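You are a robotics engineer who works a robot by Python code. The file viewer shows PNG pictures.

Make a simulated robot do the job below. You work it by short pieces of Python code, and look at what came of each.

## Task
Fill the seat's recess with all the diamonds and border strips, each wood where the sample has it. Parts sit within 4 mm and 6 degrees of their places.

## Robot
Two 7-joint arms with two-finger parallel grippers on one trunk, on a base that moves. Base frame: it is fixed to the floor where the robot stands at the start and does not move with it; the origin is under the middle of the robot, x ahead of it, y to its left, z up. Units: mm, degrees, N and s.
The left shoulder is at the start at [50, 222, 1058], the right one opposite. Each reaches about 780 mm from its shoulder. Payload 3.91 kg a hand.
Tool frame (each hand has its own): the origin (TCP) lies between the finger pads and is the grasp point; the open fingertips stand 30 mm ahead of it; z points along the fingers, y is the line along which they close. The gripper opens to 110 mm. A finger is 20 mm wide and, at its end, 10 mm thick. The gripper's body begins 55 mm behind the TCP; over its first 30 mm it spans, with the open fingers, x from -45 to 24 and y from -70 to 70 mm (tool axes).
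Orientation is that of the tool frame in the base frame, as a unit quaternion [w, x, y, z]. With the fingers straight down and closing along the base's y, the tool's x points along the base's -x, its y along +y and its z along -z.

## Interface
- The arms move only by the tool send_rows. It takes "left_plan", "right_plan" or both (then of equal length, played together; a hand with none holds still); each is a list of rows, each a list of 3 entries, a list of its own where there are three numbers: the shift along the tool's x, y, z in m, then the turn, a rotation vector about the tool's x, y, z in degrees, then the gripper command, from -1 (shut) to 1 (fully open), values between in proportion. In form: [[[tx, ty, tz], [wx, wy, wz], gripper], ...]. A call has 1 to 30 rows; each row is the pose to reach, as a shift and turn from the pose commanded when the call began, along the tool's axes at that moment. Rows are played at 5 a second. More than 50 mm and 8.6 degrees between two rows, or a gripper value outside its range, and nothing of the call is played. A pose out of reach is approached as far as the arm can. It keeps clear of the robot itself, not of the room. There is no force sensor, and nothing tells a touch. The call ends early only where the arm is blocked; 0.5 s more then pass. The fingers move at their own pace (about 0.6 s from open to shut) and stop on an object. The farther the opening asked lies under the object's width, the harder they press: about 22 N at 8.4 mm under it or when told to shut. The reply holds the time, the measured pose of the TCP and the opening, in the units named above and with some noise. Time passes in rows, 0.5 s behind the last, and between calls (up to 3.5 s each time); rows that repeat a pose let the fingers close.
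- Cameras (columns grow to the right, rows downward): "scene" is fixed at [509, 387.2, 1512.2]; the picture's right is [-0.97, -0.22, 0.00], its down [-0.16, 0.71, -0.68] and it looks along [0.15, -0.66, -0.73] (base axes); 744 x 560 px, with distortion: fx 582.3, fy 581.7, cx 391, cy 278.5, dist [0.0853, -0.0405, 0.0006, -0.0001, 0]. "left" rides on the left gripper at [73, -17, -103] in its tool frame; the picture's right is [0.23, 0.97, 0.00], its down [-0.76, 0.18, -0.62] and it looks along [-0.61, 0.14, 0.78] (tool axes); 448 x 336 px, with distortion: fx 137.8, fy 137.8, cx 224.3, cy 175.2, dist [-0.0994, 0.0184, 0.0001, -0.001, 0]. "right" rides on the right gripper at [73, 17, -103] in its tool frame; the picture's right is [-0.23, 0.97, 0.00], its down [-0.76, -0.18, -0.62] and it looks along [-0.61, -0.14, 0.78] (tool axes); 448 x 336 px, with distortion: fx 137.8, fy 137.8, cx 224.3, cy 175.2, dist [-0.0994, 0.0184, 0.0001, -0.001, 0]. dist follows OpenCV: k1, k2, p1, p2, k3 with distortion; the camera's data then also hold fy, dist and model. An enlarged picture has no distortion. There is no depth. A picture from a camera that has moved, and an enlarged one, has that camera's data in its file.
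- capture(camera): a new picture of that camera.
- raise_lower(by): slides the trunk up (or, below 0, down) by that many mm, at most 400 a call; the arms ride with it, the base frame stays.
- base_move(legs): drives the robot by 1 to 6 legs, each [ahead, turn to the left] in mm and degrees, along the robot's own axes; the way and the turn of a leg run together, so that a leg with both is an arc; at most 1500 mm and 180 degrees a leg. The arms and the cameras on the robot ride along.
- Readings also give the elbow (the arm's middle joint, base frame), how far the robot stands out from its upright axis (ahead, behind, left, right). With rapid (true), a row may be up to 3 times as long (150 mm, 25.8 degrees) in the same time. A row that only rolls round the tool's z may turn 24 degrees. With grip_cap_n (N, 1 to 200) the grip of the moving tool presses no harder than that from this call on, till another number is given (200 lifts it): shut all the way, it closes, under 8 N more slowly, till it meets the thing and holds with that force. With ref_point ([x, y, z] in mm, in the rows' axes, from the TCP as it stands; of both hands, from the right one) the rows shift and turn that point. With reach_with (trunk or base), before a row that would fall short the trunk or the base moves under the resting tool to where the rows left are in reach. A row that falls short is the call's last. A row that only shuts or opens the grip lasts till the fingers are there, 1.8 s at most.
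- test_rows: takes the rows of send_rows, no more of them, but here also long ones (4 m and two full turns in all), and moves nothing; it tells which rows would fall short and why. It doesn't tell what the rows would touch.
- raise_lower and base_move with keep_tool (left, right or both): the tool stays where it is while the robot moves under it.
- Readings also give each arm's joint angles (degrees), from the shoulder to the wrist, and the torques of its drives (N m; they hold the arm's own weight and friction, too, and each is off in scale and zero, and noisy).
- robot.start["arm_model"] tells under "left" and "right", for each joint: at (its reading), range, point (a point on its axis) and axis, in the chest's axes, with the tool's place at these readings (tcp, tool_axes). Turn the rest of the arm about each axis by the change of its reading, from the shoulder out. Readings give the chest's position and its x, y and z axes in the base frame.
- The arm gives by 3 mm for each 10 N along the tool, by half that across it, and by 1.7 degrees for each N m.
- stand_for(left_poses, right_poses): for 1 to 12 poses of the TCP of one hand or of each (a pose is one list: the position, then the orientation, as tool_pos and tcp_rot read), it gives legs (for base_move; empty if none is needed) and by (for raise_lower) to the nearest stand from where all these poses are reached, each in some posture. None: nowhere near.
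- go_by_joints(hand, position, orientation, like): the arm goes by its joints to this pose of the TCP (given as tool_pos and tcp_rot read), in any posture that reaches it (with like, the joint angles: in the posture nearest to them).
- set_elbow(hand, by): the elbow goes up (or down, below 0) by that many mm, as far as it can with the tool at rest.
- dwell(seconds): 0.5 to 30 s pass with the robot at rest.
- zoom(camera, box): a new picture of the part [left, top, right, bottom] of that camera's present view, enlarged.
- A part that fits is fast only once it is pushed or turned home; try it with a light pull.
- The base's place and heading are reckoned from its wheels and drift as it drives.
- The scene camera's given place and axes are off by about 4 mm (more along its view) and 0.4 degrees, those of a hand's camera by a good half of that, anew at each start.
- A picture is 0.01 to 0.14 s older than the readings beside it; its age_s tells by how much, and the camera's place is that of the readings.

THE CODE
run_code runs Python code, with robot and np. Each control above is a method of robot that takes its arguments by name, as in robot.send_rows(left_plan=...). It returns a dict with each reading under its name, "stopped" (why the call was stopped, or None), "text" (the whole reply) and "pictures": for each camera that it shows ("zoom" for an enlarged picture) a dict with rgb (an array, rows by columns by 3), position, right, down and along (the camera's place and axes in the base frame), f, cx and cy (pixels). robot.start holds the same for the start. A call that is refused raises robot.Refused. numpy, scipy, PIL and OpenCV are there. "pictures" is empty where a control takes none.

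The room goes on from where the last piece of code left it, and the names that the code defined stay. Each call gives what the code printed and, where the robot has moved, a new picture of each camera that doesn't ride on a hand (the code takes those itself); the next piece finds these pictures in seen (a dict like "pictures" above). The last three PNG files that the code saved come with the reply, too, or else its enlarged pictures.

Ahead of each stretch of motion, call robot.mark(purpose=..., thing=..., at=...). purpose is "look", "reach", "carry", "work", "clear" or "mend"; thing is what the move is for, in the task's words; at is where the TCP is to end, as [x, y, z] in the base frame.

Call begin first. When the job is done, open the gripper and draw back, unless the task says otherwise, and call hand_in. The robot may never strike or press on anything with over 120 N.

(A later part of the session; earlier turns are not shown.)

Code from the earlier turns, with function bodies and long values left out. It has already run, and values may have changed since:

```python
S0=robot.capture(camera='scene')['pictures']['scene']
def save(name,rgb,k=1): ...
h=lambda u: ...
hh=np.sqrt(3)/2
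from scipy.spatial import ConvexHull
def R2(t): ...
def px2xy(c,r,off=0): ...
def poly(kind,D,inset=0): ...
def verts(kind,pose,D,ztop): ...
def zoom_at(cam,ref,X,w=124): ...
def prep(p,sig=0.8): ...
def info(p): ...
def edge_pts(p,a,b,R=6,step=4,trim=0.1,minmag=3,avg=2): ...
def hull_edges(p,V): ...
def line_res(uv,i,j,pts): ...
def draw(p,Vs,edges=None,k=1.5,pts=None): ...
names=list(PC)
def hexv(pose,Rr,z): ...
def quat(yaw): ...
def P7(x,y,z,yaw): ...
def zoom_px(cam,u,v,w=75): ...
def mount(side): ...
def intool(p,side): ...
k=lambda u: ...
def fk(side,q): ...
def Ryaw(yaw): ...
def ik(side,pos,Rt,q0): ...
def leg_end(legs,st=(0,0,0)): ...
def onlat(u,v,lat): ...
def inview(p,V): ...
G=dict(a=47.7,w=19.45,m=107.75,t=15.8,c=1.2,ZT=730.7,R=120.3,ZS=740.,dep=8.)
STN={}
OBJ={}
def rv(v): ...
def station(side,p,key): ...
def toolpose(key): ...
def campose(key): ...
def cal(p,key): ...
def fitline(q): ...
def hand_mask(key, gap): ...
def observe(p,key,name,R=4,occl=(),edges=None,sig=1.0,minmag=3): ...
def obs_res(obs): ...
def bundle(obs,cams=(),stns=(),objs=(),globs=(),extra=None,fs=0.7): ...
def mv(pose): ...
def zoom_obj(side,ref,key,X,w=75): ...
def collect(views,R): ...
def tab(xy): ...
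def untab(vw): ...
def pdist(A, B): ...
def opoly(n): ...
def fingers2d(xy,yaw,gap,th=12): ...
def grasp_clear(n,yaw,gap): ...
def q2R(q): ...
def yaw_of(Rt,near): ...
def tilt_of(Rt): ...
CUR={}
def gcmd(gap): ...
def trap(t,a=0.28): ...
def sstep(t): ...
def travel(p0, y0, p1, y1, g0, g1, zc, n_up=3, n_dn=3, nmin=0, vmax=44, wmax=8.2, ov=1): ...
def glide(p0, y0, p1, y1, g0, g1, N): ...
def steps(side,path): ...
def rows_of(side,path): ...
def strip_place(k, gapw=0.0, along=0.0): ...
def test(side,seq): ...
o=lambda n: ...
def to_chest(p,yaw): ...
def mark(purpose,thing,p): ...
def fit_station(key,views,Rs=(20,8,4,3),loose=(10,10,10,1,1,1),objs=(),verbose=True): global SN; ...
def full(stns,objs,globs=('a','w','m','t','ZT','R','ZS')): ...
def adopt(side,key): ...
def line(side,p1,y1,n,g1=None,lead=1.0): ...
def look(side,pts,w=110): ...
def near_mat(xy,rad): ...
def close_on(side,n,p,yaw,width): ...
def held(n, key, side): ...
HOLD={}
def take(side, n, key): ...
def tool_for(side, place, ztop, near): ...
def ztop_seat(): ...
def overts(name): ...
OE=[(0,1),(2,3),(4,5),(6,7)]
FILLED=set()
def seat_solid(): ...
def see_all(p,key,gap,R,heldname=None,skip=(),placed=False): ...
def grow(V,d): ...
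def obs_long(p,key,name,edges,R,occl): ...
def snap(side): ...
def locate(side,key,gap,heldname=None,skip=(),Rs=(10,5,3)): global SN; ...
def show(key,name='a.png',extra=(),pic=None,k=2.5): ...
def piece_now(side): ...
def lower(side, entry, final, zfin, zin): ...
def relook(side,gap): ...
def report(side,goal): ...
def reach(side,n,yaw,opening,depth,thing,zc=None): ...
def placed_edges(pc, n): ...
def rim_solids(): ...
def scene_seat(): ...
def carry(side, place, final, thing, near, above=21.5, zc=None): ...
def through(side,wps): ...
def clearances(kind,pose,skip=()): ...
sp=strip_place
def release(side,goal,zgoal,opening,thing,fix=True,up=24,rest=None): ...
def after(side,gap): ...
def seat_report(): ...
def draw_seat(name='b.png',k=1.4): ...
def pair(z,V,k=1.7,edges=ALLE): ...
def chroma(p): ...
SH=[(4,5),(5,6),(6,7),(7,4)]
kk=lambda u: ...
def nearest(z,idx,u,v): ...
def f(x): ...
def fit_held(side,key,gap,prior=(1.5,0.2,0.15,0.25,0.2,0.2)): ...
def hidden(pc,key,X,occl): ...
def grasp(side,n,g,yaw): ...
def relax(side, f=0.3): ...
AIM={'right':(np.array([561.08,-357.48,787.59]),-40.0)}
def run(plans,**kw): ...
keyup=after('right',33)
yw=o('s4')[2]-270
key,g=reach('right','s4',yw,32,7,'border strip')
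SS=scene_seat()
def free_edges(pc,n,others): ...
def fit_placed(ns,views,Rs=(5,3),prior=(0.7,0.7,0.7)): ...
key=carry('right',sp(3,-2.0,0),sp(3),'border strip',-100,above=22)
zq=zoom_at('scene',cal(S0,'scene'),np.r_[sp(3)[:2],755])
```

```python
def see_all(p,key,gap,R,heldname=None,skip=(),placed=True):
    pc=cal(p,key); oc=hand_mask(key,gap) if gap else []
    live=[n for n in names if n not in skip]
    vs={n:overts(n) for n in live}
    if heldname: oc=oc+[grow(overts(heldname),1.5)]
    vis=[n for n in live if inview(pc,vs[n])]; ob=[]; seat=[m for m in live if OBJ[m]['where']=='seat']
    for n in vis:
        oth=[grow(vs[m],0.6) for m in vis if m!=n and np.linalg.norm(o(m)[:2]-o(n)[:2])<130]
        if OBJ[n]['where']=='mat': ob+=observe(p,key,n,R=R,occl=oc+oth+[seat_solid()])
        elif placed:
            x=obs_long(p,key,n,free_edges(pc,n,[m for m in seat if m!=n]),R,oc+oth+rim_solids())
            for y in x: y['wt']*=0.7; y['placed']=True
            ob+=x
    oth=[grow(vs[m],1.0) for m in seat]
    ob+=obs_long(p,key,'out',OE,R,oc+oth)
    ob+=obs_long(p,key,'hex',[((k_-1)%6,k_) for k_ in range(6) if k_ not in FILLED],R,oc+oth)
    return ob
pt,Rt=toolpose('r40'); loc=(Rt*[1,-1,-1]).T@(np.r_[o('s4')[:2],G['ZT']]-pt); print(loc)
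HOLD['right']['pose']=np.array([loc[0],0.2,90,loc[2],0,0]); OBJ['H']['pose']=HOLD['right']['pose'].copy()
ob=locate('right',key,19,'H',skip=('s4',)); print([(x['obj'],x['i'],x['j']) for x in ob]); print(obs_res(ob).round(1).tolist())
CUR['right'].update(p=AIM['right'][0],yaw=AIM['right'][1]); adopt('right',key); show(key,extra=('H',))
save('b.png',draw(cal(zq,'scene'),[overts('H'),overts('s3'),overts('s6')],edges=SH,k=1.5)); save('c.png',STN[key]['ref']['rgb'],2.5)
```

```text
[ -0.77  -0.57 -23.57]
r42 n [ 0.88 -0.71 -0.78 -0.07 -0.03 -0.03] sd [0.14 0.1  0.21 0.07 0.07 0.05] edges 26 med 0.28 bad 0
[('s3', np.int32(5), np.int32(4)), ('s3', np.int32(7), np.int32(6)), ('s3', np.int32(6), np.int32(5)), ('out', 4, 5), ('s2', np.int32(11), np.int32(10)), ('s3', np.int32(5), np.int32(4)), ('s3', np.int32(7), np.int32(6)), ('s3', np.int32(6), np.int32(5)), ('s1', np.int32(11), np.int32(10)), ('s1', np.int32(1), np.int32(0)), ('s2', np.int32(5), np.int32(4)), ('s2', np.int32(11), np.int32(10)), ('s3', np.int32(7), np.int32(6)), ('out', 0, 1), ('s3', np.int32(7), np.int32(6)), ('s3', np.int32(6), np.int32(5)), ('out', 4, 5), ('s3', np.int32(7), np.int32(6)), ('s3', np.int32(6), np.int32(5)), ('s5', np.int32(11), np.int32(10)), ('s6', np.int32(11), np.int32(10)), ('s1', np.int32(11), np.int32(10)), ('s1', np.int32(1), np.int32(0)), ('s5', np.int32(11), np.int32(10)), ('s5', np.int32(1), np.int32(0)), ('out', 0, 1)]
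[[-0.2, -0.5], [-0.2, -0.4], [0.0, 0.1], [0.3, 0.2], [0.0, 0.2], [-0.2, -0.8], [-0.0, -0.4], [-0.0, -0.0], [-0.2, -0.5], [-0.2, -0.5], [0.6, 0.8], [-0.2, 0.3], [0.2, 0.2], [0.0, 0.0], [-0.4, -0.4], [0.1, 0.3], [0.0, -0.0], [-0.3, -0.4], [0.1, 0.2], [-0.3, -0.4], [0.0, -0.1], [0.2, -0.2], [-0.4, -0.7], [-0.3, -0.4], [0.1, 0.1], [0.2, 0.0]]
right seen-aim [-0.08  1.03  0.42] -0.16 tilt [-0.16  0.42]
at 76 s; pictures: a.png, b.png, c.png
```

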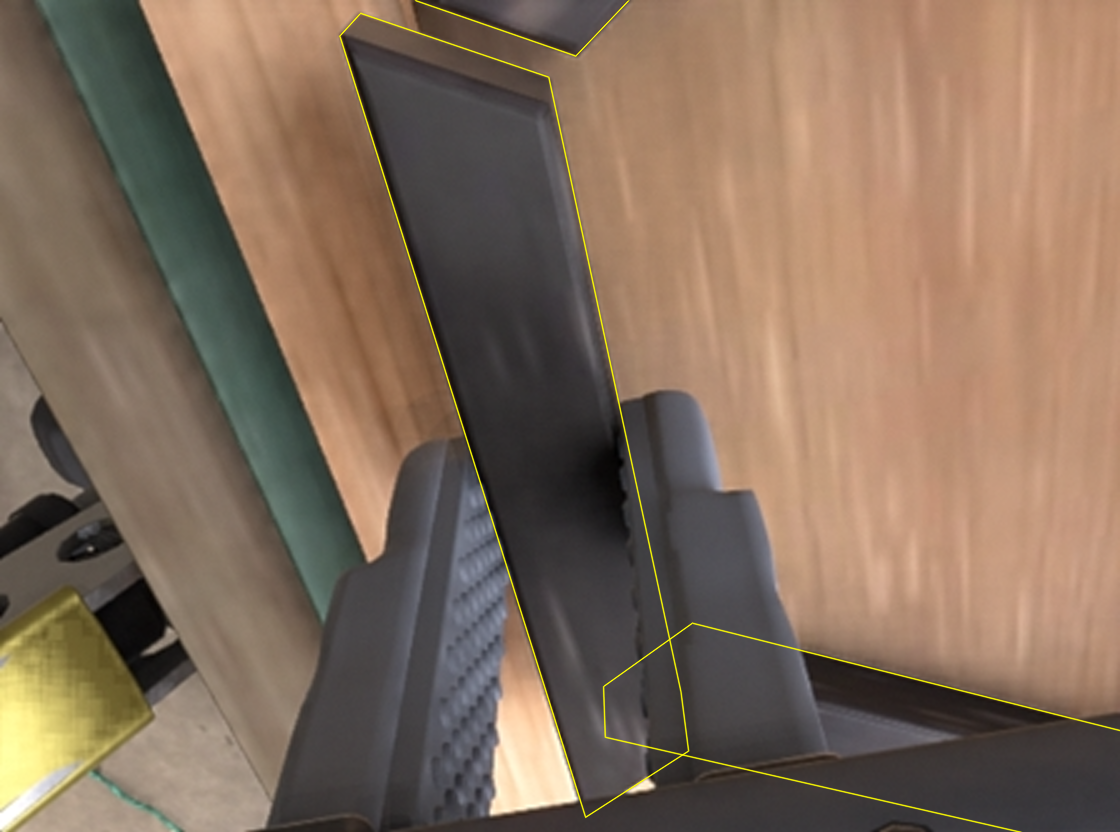

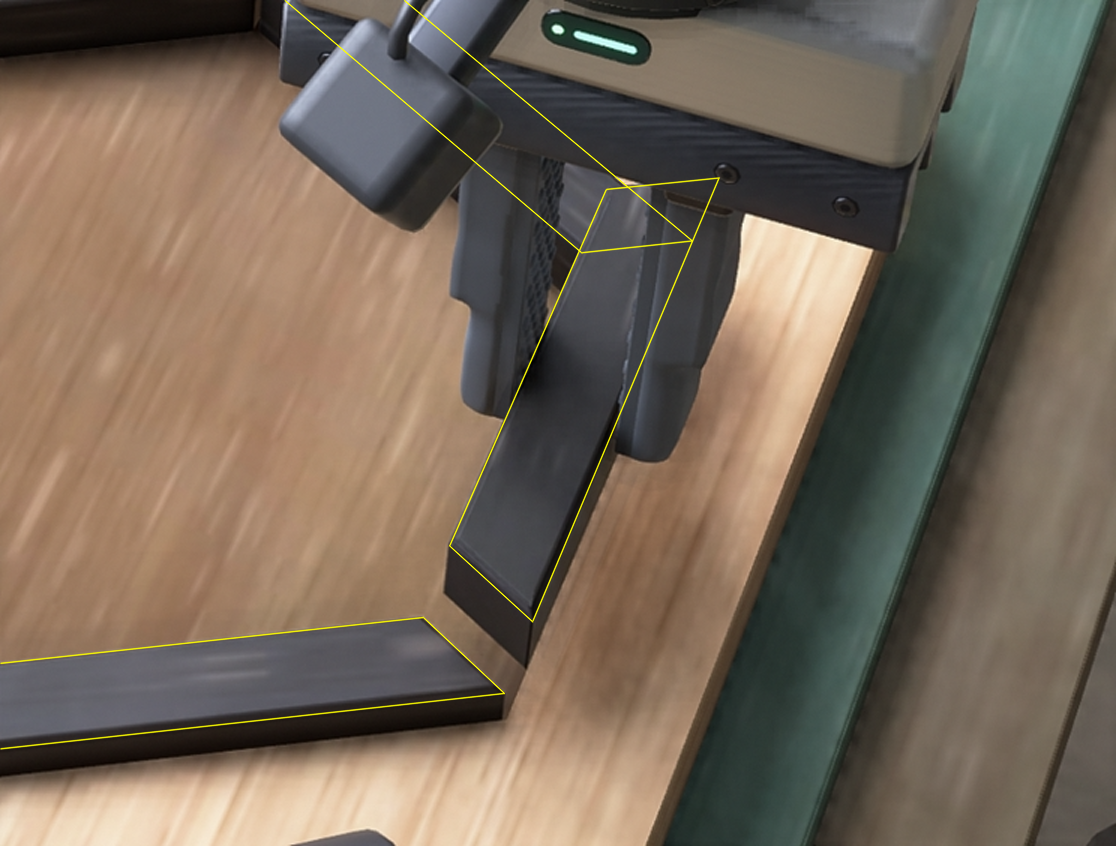

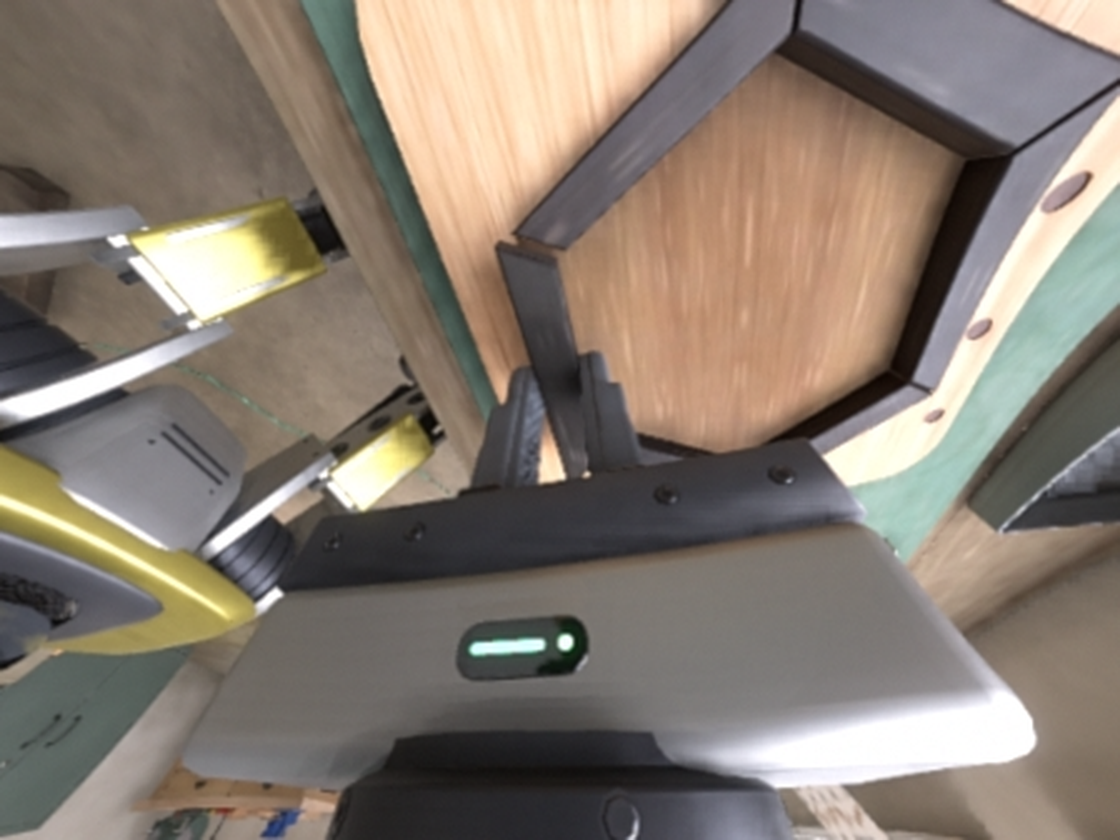

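```python
relax('right',0.4)
r=through('right',[(sp(3,-2.0,0.15),18.5),(sp(3,-1.8,0.15),14),(sp(3,-0.3,0.15),11.5),(sp(3,0.9,0.15),10.5)])
def relook(side,gap,held=True):
    key=snap(side); n=HOLD[side]['n']; OBJ['H']=dict(kind=OBJ[n]['kind'],pose=HOLD[side]['pose'].copy(),where=('hand',key))
    ob=locate(side,key,gap,'H',skip=[h_['n'] for h_ in HOLD.values()])
    if held: fit_held(side,key,gap)
    adopt(side,key); return key
def scene_check(X,ns,name='b.png'):
    zq=zoom_at('scene',cal(S0,'scene'),np.r_[X[:2],755]); save(name,draw(cal(zq,'scene'),[overts(n) for n in ns],edges=SH,k=1.5)); return zq
key=relook('right',19,False); report('right',sp(3,0,0.15)); print(clearances('s',piece_now('right')[0])); show(key,extra=('H',))
zq=scene_check(sp(3),['H','s3','s6'])
```

```text
right t 76.6 aim [ 528.89 -271.29  783.88] -99.99 read-aim [-1.09  0.39  0.02] -0.14 tilt [-0.09 -0.07] gap 18.7 q [67.0, 12.0, -86.0, 109.3, -111.6, 96.4, 6.1] chest [214.9, -242.7, 1063.2]
r43 n [ 0.89  0.04  0.39 -0.08 -0.04  0.04] sd [0.14 0.11 0.21 0.08 0.08 0.06] edges 22 med 0.29 bad 1
right seen-aim [ 1.01 -0.03  0.04] -0.15 tilt [ 0.01 -0.09]
piece-goal (own axes) [-1.91 -0.11] turn -0.15 above floor 10.54
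{'wall2': 1.58, 'wall3': 1.76, 'wall4': 1.4, 's3': 0.19, 's6': 0.49}
at 77 s; pictures: scene, a.png, b.png
```

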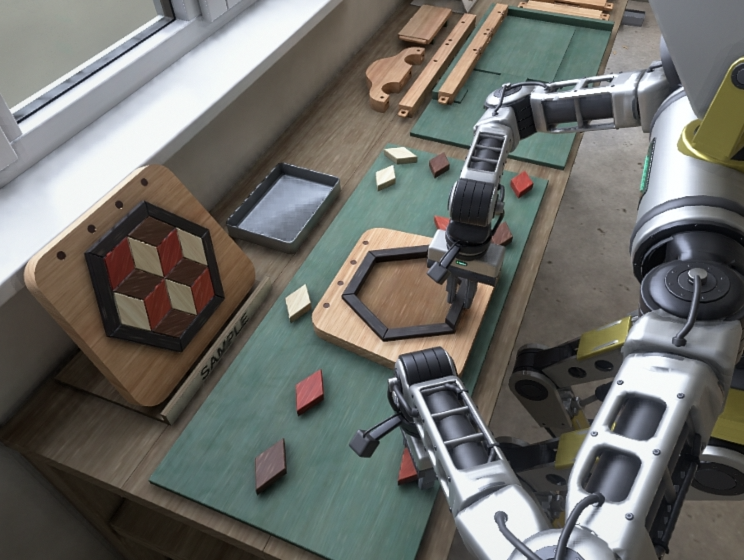

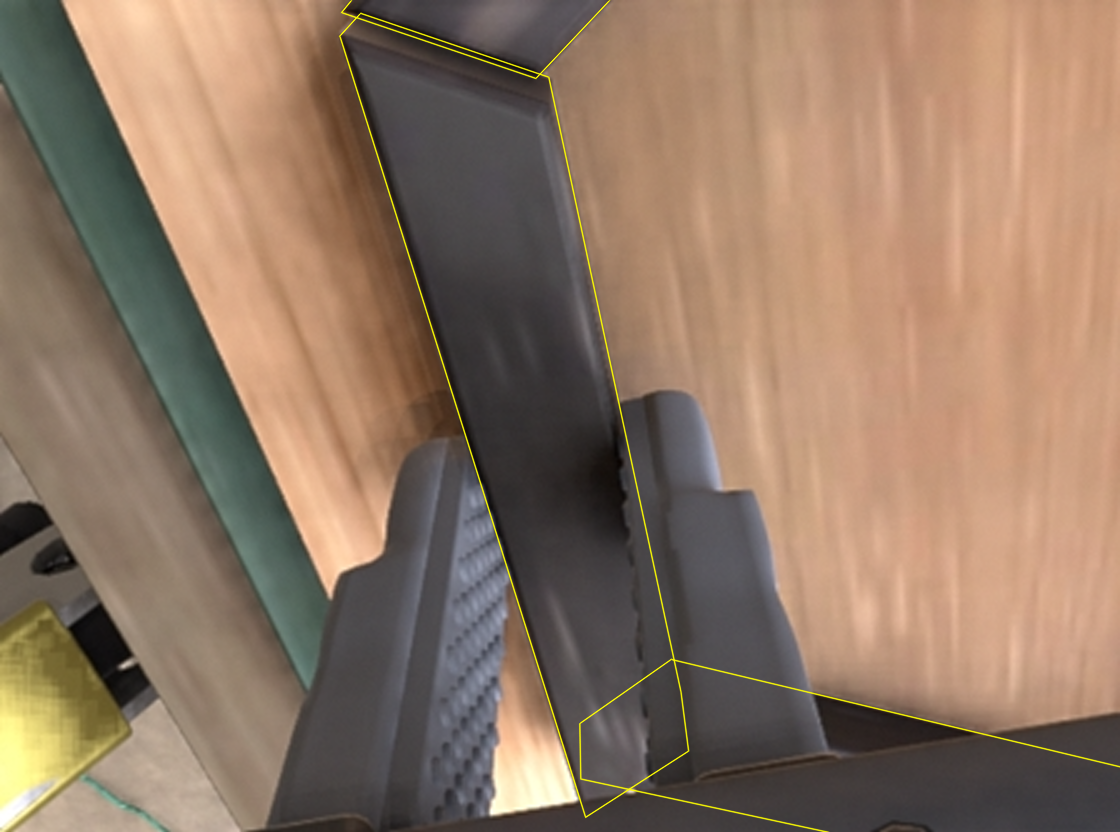

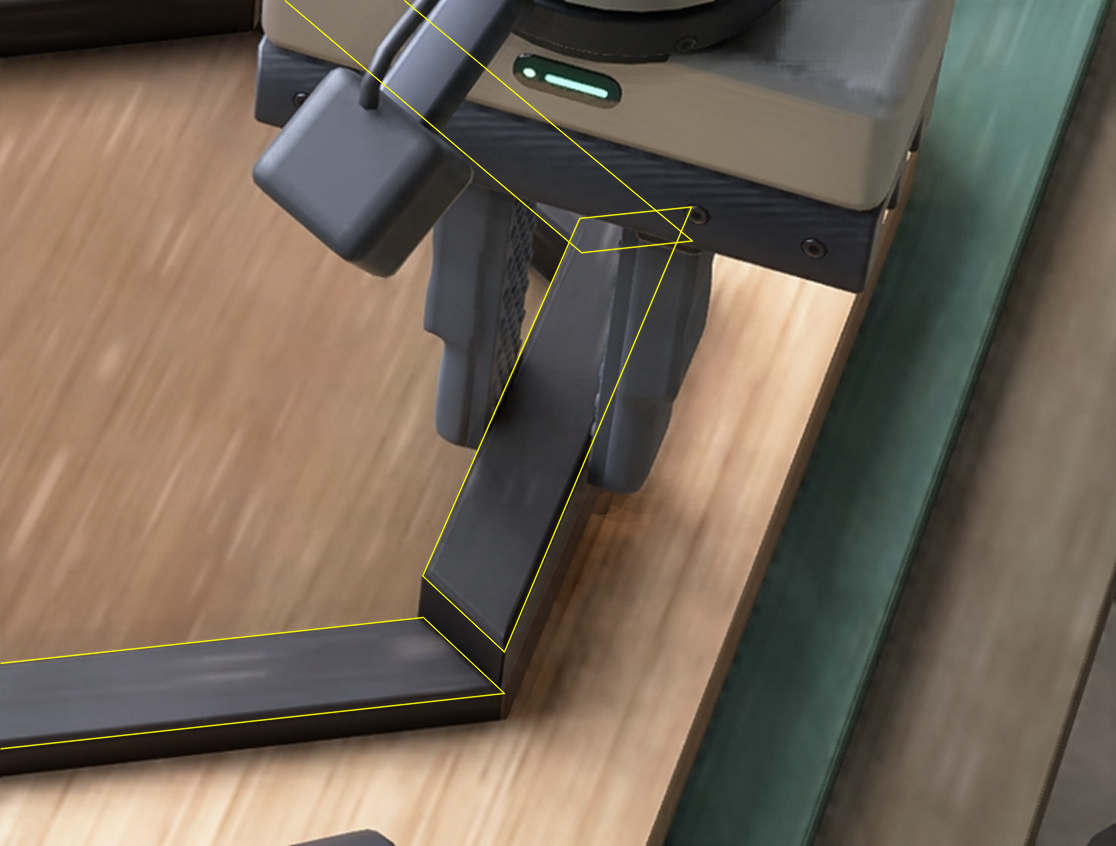

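```python
r=through('right',[(sp(3,1.5,0.1),9),(sp(3,1.3,0.1),5.5),(sp(3,0.7,0.1),1.8),(sp(3,-0.6,0.1),0.1)])
key=relook('right',19,False); report('right',sp(3,0,0.1)); print(clearances('s',piece_now('right')[0])); show(key,extra=('H',))
zq=scene_check(sp(3),['H','s3','s6'])
```

```text
right t 77.6 aim [ 527.42 -270.99  773.48] -99.99 read-aim [-1.42 -0.41 -0.18] 0.18 tilt [0.25 0.06] gap 18.7 q [66.0, 12.2, -87.3, 109.3, -113.3, 95.2, 5.9] chest [214.9, -242.7, 1063.2]
r44 n [ 0.74 -1.16 -0.55 -0.19 -0.09  0.09] sd [0.14 0.11 0.22 0.08 0.09 0.07] edges 19 med 0.28 bad 1
right seen-aim [ 0.41 -0.02 -0.42] 0.21 tilt [ 0.46 -0.1 ]
piece-goal (own axes) [-0.   -0.04] turn 0.21 above floor -0.33
{'wall2': 0.51, 'wall3': -0.22, 'wall4': 0.57, 's3': 1.26, 's6': 1.31}
at 78 s; pictures: scene, a.png, b.png
```

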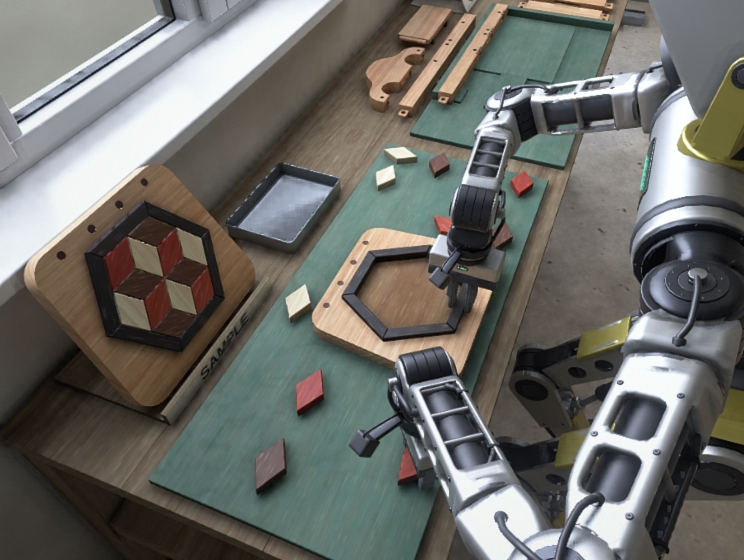

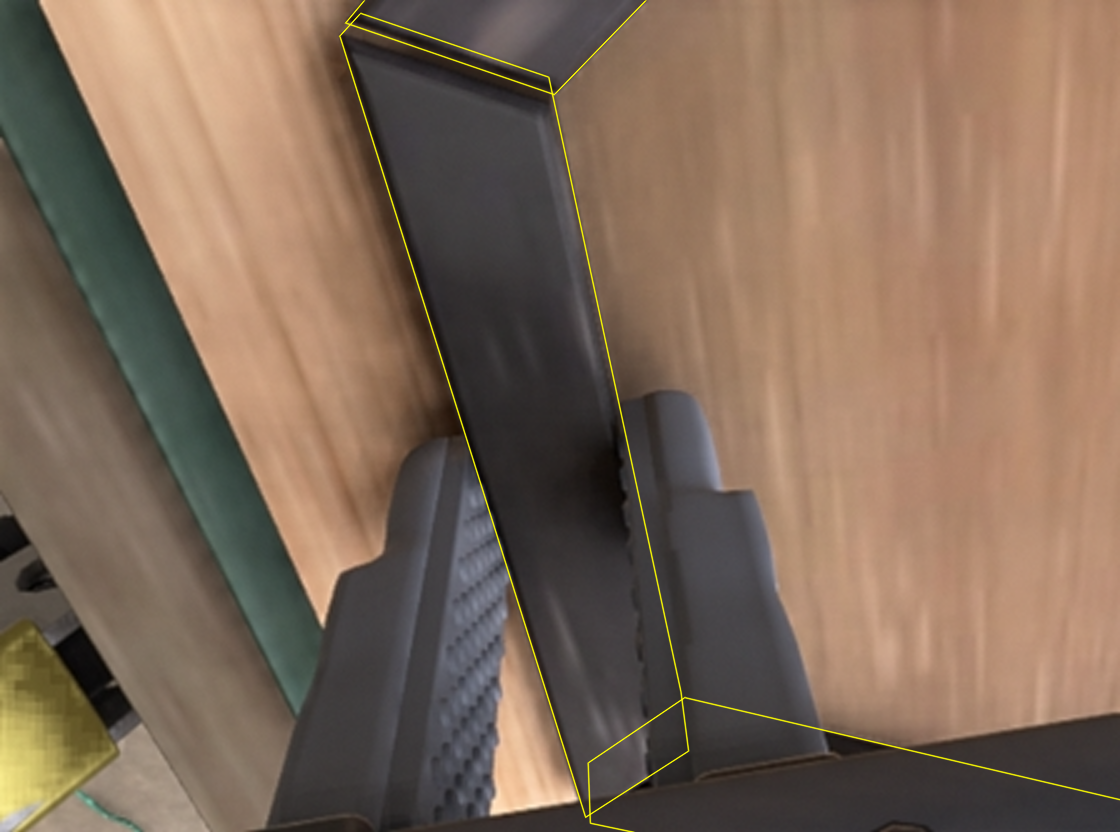

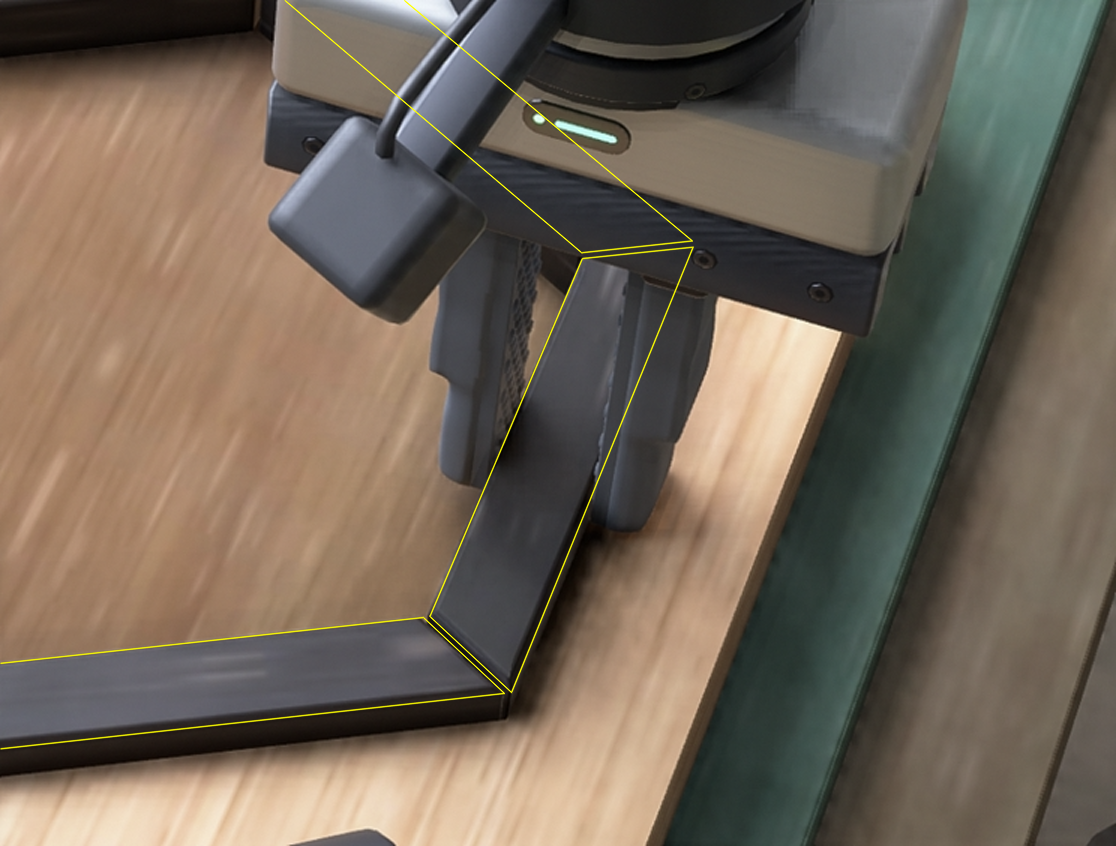

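```python
r=release('right',None,None,33,'border strip',fix=False); FILLED.add(3)
keyup=after('right',33)
def reach(side,n,yaw,opening,depth,thing,zc=None):
    c=CUR[side]; g=np.r_[o(n)[:2],G['ZT']+30-depth]; zc=max(c['p'][2],797) if zc is None else zc
    path=travel(c['p'],c['yaw'],g,yaw,c['gap'],opening,zc,n_up=0 if abs(zc-c['p'][2])<1 else 2,n_dn=4,ov=1)
    path[-1]=(g,yaw,opening); print(steps(side,path),'clear',grasp_clear(n,yaw,opening))
    mark('reach',thing,g); r=run({side:path})
    key=snap(side); ob=locate(side,key,opening); adopt(side,key)
    return key,g
yw=o('brownD')[2]+30
key,g=reach('right','brownD',yw,55,6,'brown diamond'); show(key)
SS=scene_seat()
ob=fit_placed(['s4'],[(p,'scene',None) for p in SS]+[(STN[keyup]['mid'],keyup,33)]); seat_report(); draw_seat()
```

```text
right t 78.8 aim [ 527.83 -271.    797.05] -99.78 read-aim [-0.93 -0.4  -0.75] -0.03 tilt [-0.18 -0.15] gap 32.6 q [68.1, 11.9, -84.8, 110.2, -109.9, 97.7, 6.5] chest [214.9, -242.7, 1063.2]
r45 n [ 0.63  0.43 -0.11 -0.07 -0.1  -0.02] sd [0.13 0.13 0.19 0.07 0.07 0.07] edges 28 med 0.36 bad 2
right seen-aim [ 0.43 -0.1  -0.52] -0.03 tilt [-0.06 -0.12]
(10, np.float64(41.2), np.float64(6.0)) clear (31.1, 'redC')
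right t 81.2 aim [ 474.37 -480.52  755.96] -68.21 read-aim [-2.57 -0.38 -0.66] 0.23 tilt [-0.25  0.45] gap 54.7 q [63.2, 58.8, -88.9, 132.7, -114.8, 83.2, -46.1] chest [214.9, -242.7, 1063.2]
r46 n [ 1.48  0.28 -0.11 -0.11 -0.04  0.06] sd [0.08 0.12 0.24 0.09 0.11 0.05] edges 21 med 0.17 bad 3
right seen-aim [-1.59 -0.57  0.1 ] 0.29 tilt [-0.14  0.43]
s4 moved (own axes) [-0.25  0.  ] -0.22 sd [0.13 0.69 0.14] edges 5
   s1 [93.27  0.45] {'wall0': 0.2, 'wall1': 0.25, 'wall5': 1.03, 's2': 0.5, 's5': 0.52}
   s2 [46.74 80.73] {'wall0': 0.4, 'wall1': -0.19, 'wall2': 0.86, 's1': 0.5, 's3': 0.34}
   s3 [-46.36  80.77] {'wall1': 0.57, 'wall2': 0.16, 'wall3': 0.85, 's2': 0.34, 's4': 1.07}
   s4 [-93.22  -0.06] {'wall2': 0.72, 'wall3': 0.24, 'wall4': 0.61, 's3': 1.07, 's6': 1.27}
   s5 [ 47.25 -80.45] {'wall0': 0.1, 'wall4': 1.15, 'wall5': -0.05, 's1': 0.52, 's6': 1.31}
   s6 [-46.44 -81.14] {'wall3': 0.78, 'wall4': -0.19, 'wall5': 0.28, 's4': 1.27, 's5': 1.31}
at 81 s; pictures: scene, a.png, b.png
```

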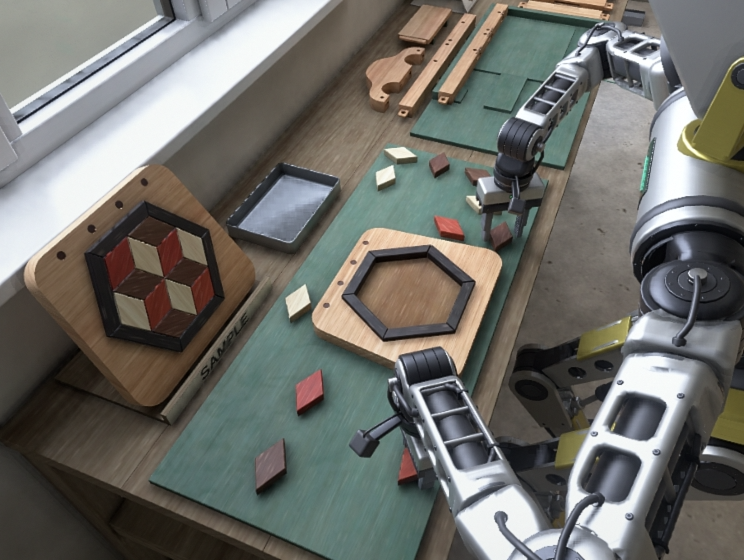

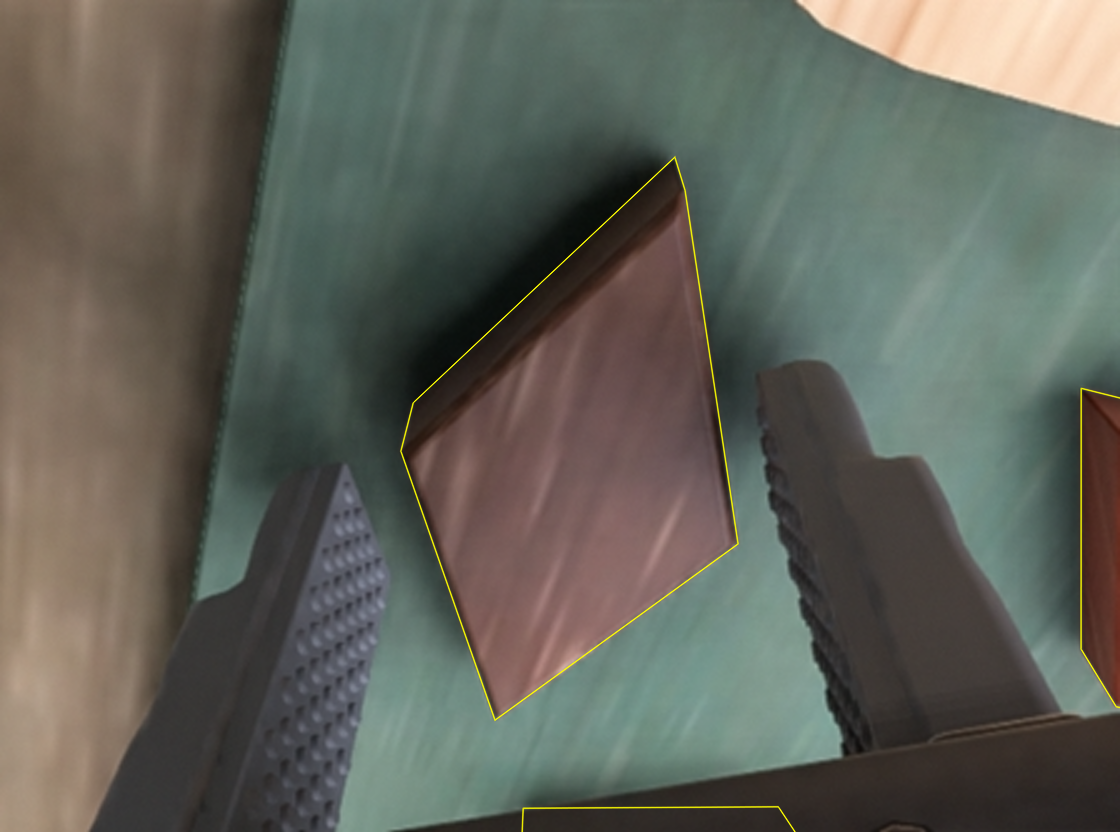

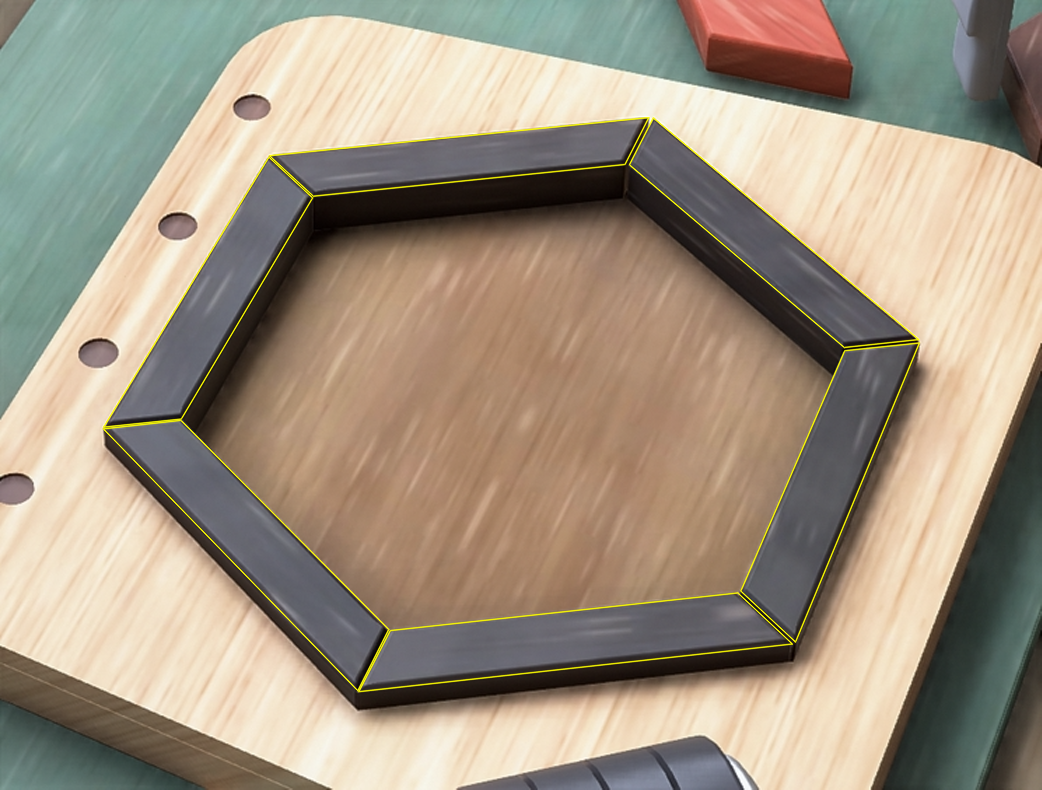

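```python
def grasp(side,n,g,yaw,prekey):
    width=G['w'] if OBJ[n]['kind']=='s' else G['a']*hh
    c=CUR[side]; path=[]; e=np.array(g)-c['p']; moved=np.linalg.norm(e[:2])>2.0 or abs(e[2])>0.7 or abs(yaw-c['yaw'])>1.0
    if moved: p=np.array(g,float); path.append((p,yaw,width+9))
    else: p,yaw=c['p'],c['yaw']
    path.append((p,yaw,width-7)); r=run({side:path})
    gap=r[side+'_finger_gap']
    if abs(gap-width)>3: raise RuntimeError('gap %s'%gap)
    key=snap(side); ob=locate(side,key,gap,skip=(n,))
    if moved: adopt(side,key)
    take(side,n,key if moved else prekey)
    OBJ['H']=dict(kind=OBJ[n]['kind'],pose=HOLD[side]['pose'].copy(),where=('hand',key)); fit_held(side,key,gap,prior=(1.5,0.3,0.3,0.6,0.3,0.3))
    HOLD[side]['pose'][:4]=OBJ['H']['pose'][:4]
    return key,gap
def corner_place(k_,inward=0.,side=0.):
    h_=o('hex'); th=h_[2]+30+60*k_; rr=(G['R']*hh-G['w'])/hh-G['a']/2-inward
    return np.r_[h_[:2]+R2(th)@[rr,side],th+90]
def star_place(k_,rr,side=0.):
    h_=o('hex'); th=h_[2]+60*k_
    return np.r_[h_[:2]+R2(th)@[rr,side],th]
def relook(side,gap,held=True):
    key=snap(side); n=HOLD[side]['n']; OBJ['H']=dict(kind=OBJ[n]['kind'],pose=HOLD[side]['pose'].copy(),where=('hand',key))
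    ob=locate(side,key,gap,'H',skip=[h_['n'] for h_ in HOLD.values()])
    if held: fit_held(side,key,gap,prior=(0.7,0.3,0.3,0.4,0.4,0.4))
    adopt(side,key); return key
cp=corner_place
key,gap=grasp('right','brownD',g,yw,key); show(key,'c.png',extra=('H',))
print(clearances('d',cp(5,2.8)),clearances('d',cp(5,0)))
key=carry('right',cp(5,2.8),cp(5),'brown diamond',-100,above=22); show(key,extra=('H',))
zq=scene_check(cp(5),['H','s1','s5'])
```

```text
right t 81.9 aim [ 472.78 -481.1   756.07] -67.92 read-aim [-0.98  0.6  -0.67] -0.32 tilt [0. 0.] gap 40.3 q [63.2, 58.5, -89.0, 132.9, -115.2, 83.7, -45.3] chest [214.9, -242.7, 1063.2]
r47 n [ 1.2  -0.29 -0.28 -0.11 -0.1   0.24] sd [0.22 0.14 0.34 0.09 0.18 0.06] edges 13 med 0.15 bad 1
held brownD [ -0.25   0.   150.   -24.1    0.     0.  ] -1.67
in hand [ 0.26  0.13 -0.01  0.41  0.08  0.05] sd [0.15 0.07 0.12 0.27 0.28 0.29] edges 12 med 0.09
{'s1': 2.22, 's5': 2.06} {'s1': -0.2, 's5': -0.37}
(12, np.float64(41.6), np.float64(5.3))
right t 84.8 aim [ 673.87 -333.26  795.51] -99.99 read-aim [-0.17 -0.64 -1.11] -0.32 tilt [0. 0.] gap 40.3 q [74.8, 13.5, -83.1, 80.8, -105.1, 90.7, -22.6] chest [214.9, -242.7, 1060.4]
r48 n [ 1.37  0.33  0.88 -0.08  0.05  0.01] sd [0.1  0.1  0.11 0.06 0.04 0.03] edges 37 med 0.25 bad 1
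in hand [-0.24 -0.41 -0.01 -0.35 -0.04 -0.07] sd [0.16 0.07 0.13 0.25 0.36 0.38] edges 12 med 0.24
right seen-aim [ 1.23 -0.39 -1.23] -0.35 tilt [-0.02  0.08]
at 85 s; pictures: scene, c.png, a.png, b.png
```

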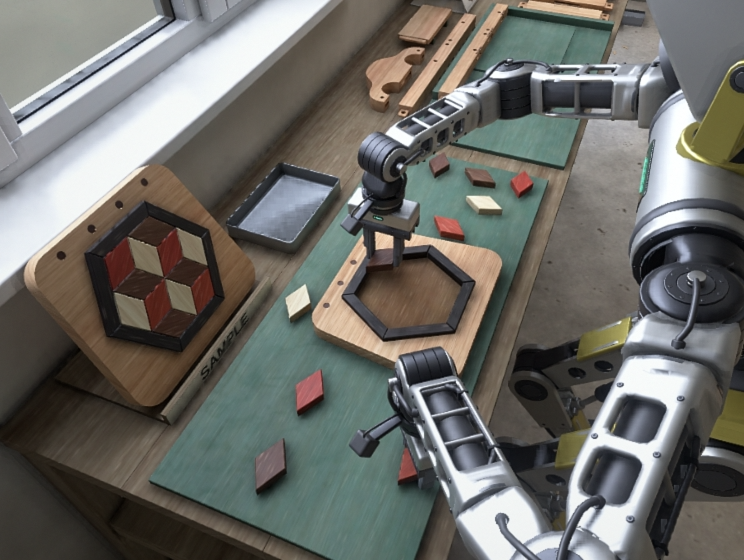

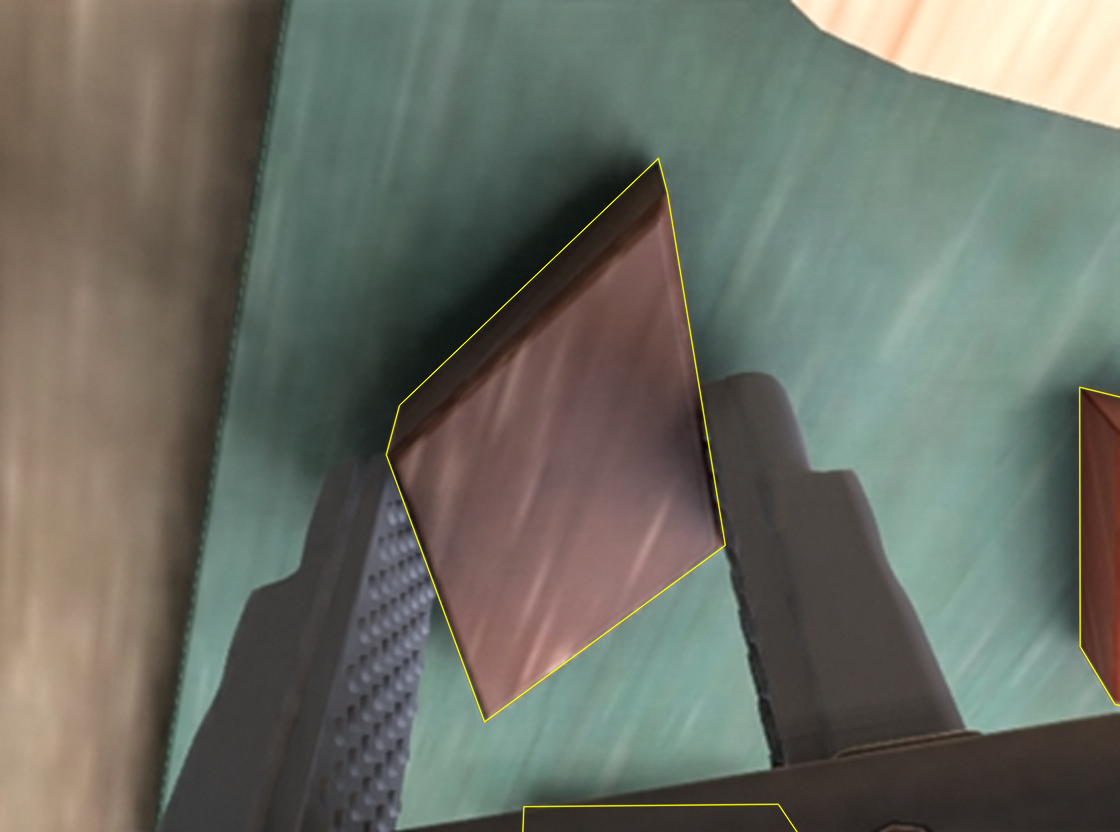

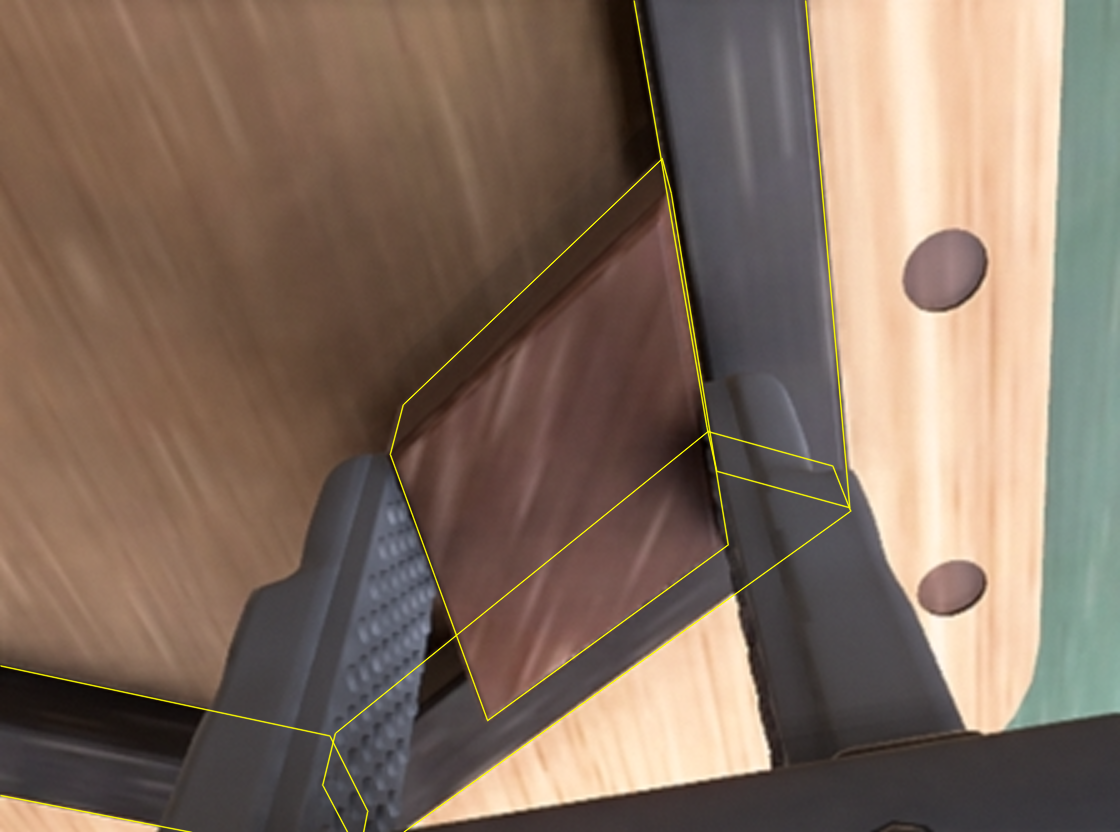

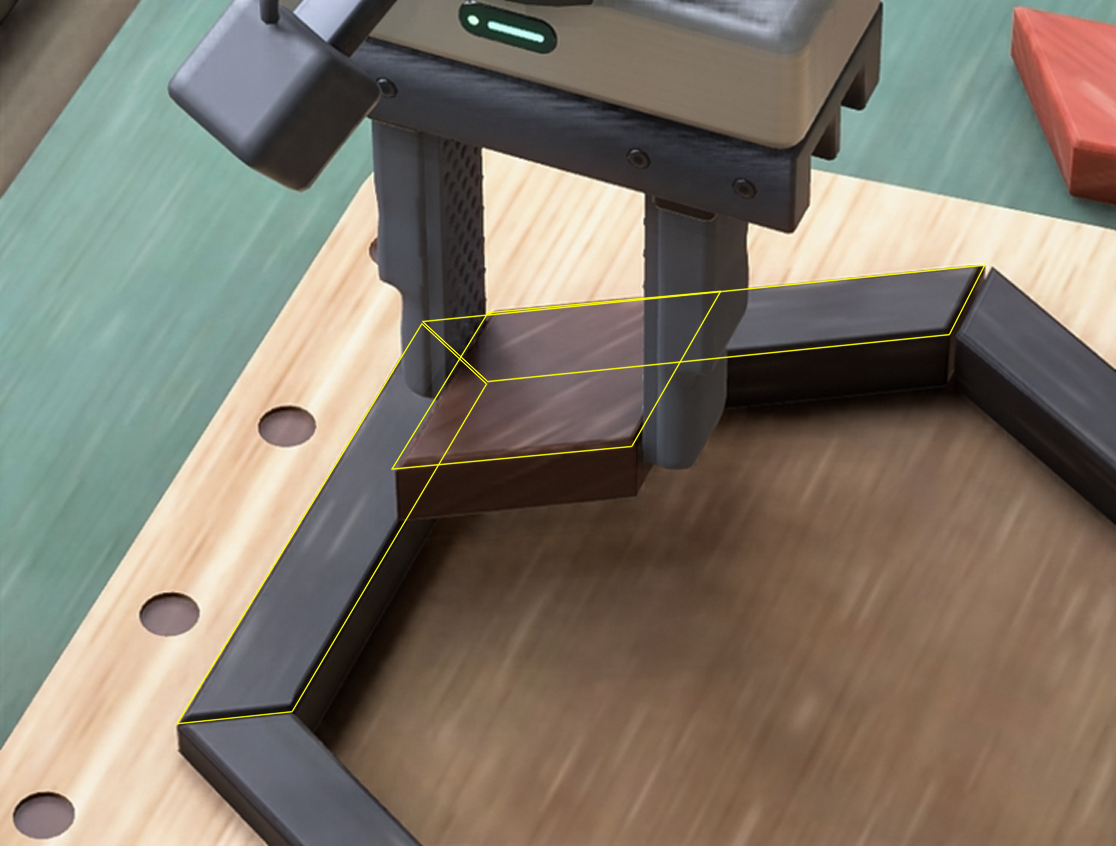

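```python
def zrel(side,cl=1.3): return 30+HOLD[side]['pose'][3]+cl
def insert(side,entry,final,f=0.4):
    relax(side,f); zr=zrel(side); entry=np.array(entry);final=np.array(final); m=lambda s:entry+(final-entry)*s
    r=through(side,[(m(0),18.8),(m(0),14.5),(m(0.1),zr+2.2),(m(0.6),zr+0.3),(m(1),zr)])
    key=relook(side,r[side+'_finger_gap']); ps,z_=piece_now(side); print('finger clearance',round(CUR[side]['p'][2]-30-ztop_seat(),2),clearances('d',ps)); return key
key=insert('right',cp(5,2.8),cp(5,-0.6)); report('right',cp(5)); show(key,extra=('H',)); zq=scene_check(cp(5),['H','s1','s5'])
```

```text
right t 85.9 aim [ 676.47 -335.44  781.11] -99.99 read-aim [-1.17  2.24  1.29] -0.15 tilt [0.01 0.16] gap 40.3 q [73.8, 13.2, -83.9, 79.6, -105.8, 89.3, -23.5] chest [214.5, -242.6, 1060.4]
r49 n [ 0.69 -0.15 -0.36 -0.09 -0.08  0.02] sd [0.08 0.09 0.11 0.06 0.03 0.02] edges 34 med 0.21 bad 0
in hand [ 0.14 -0.03  0.01  0.21  0.13  0.08] sd [0.15 0.06 0.1  0.25 0.36 0.37] edges 13 med 0.09
right seen-aim [-0.35  1.34  0.99] -0.18 tilt [-0.04  0.07]
finger clearance 2.29 {'s1': -0.23, 's5': 0.49}
piece-goal (own axes) [0.81 0.56] turn -0.18 above floor 8.6
at 86 s; pictures: scene, a.png, b.png
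```

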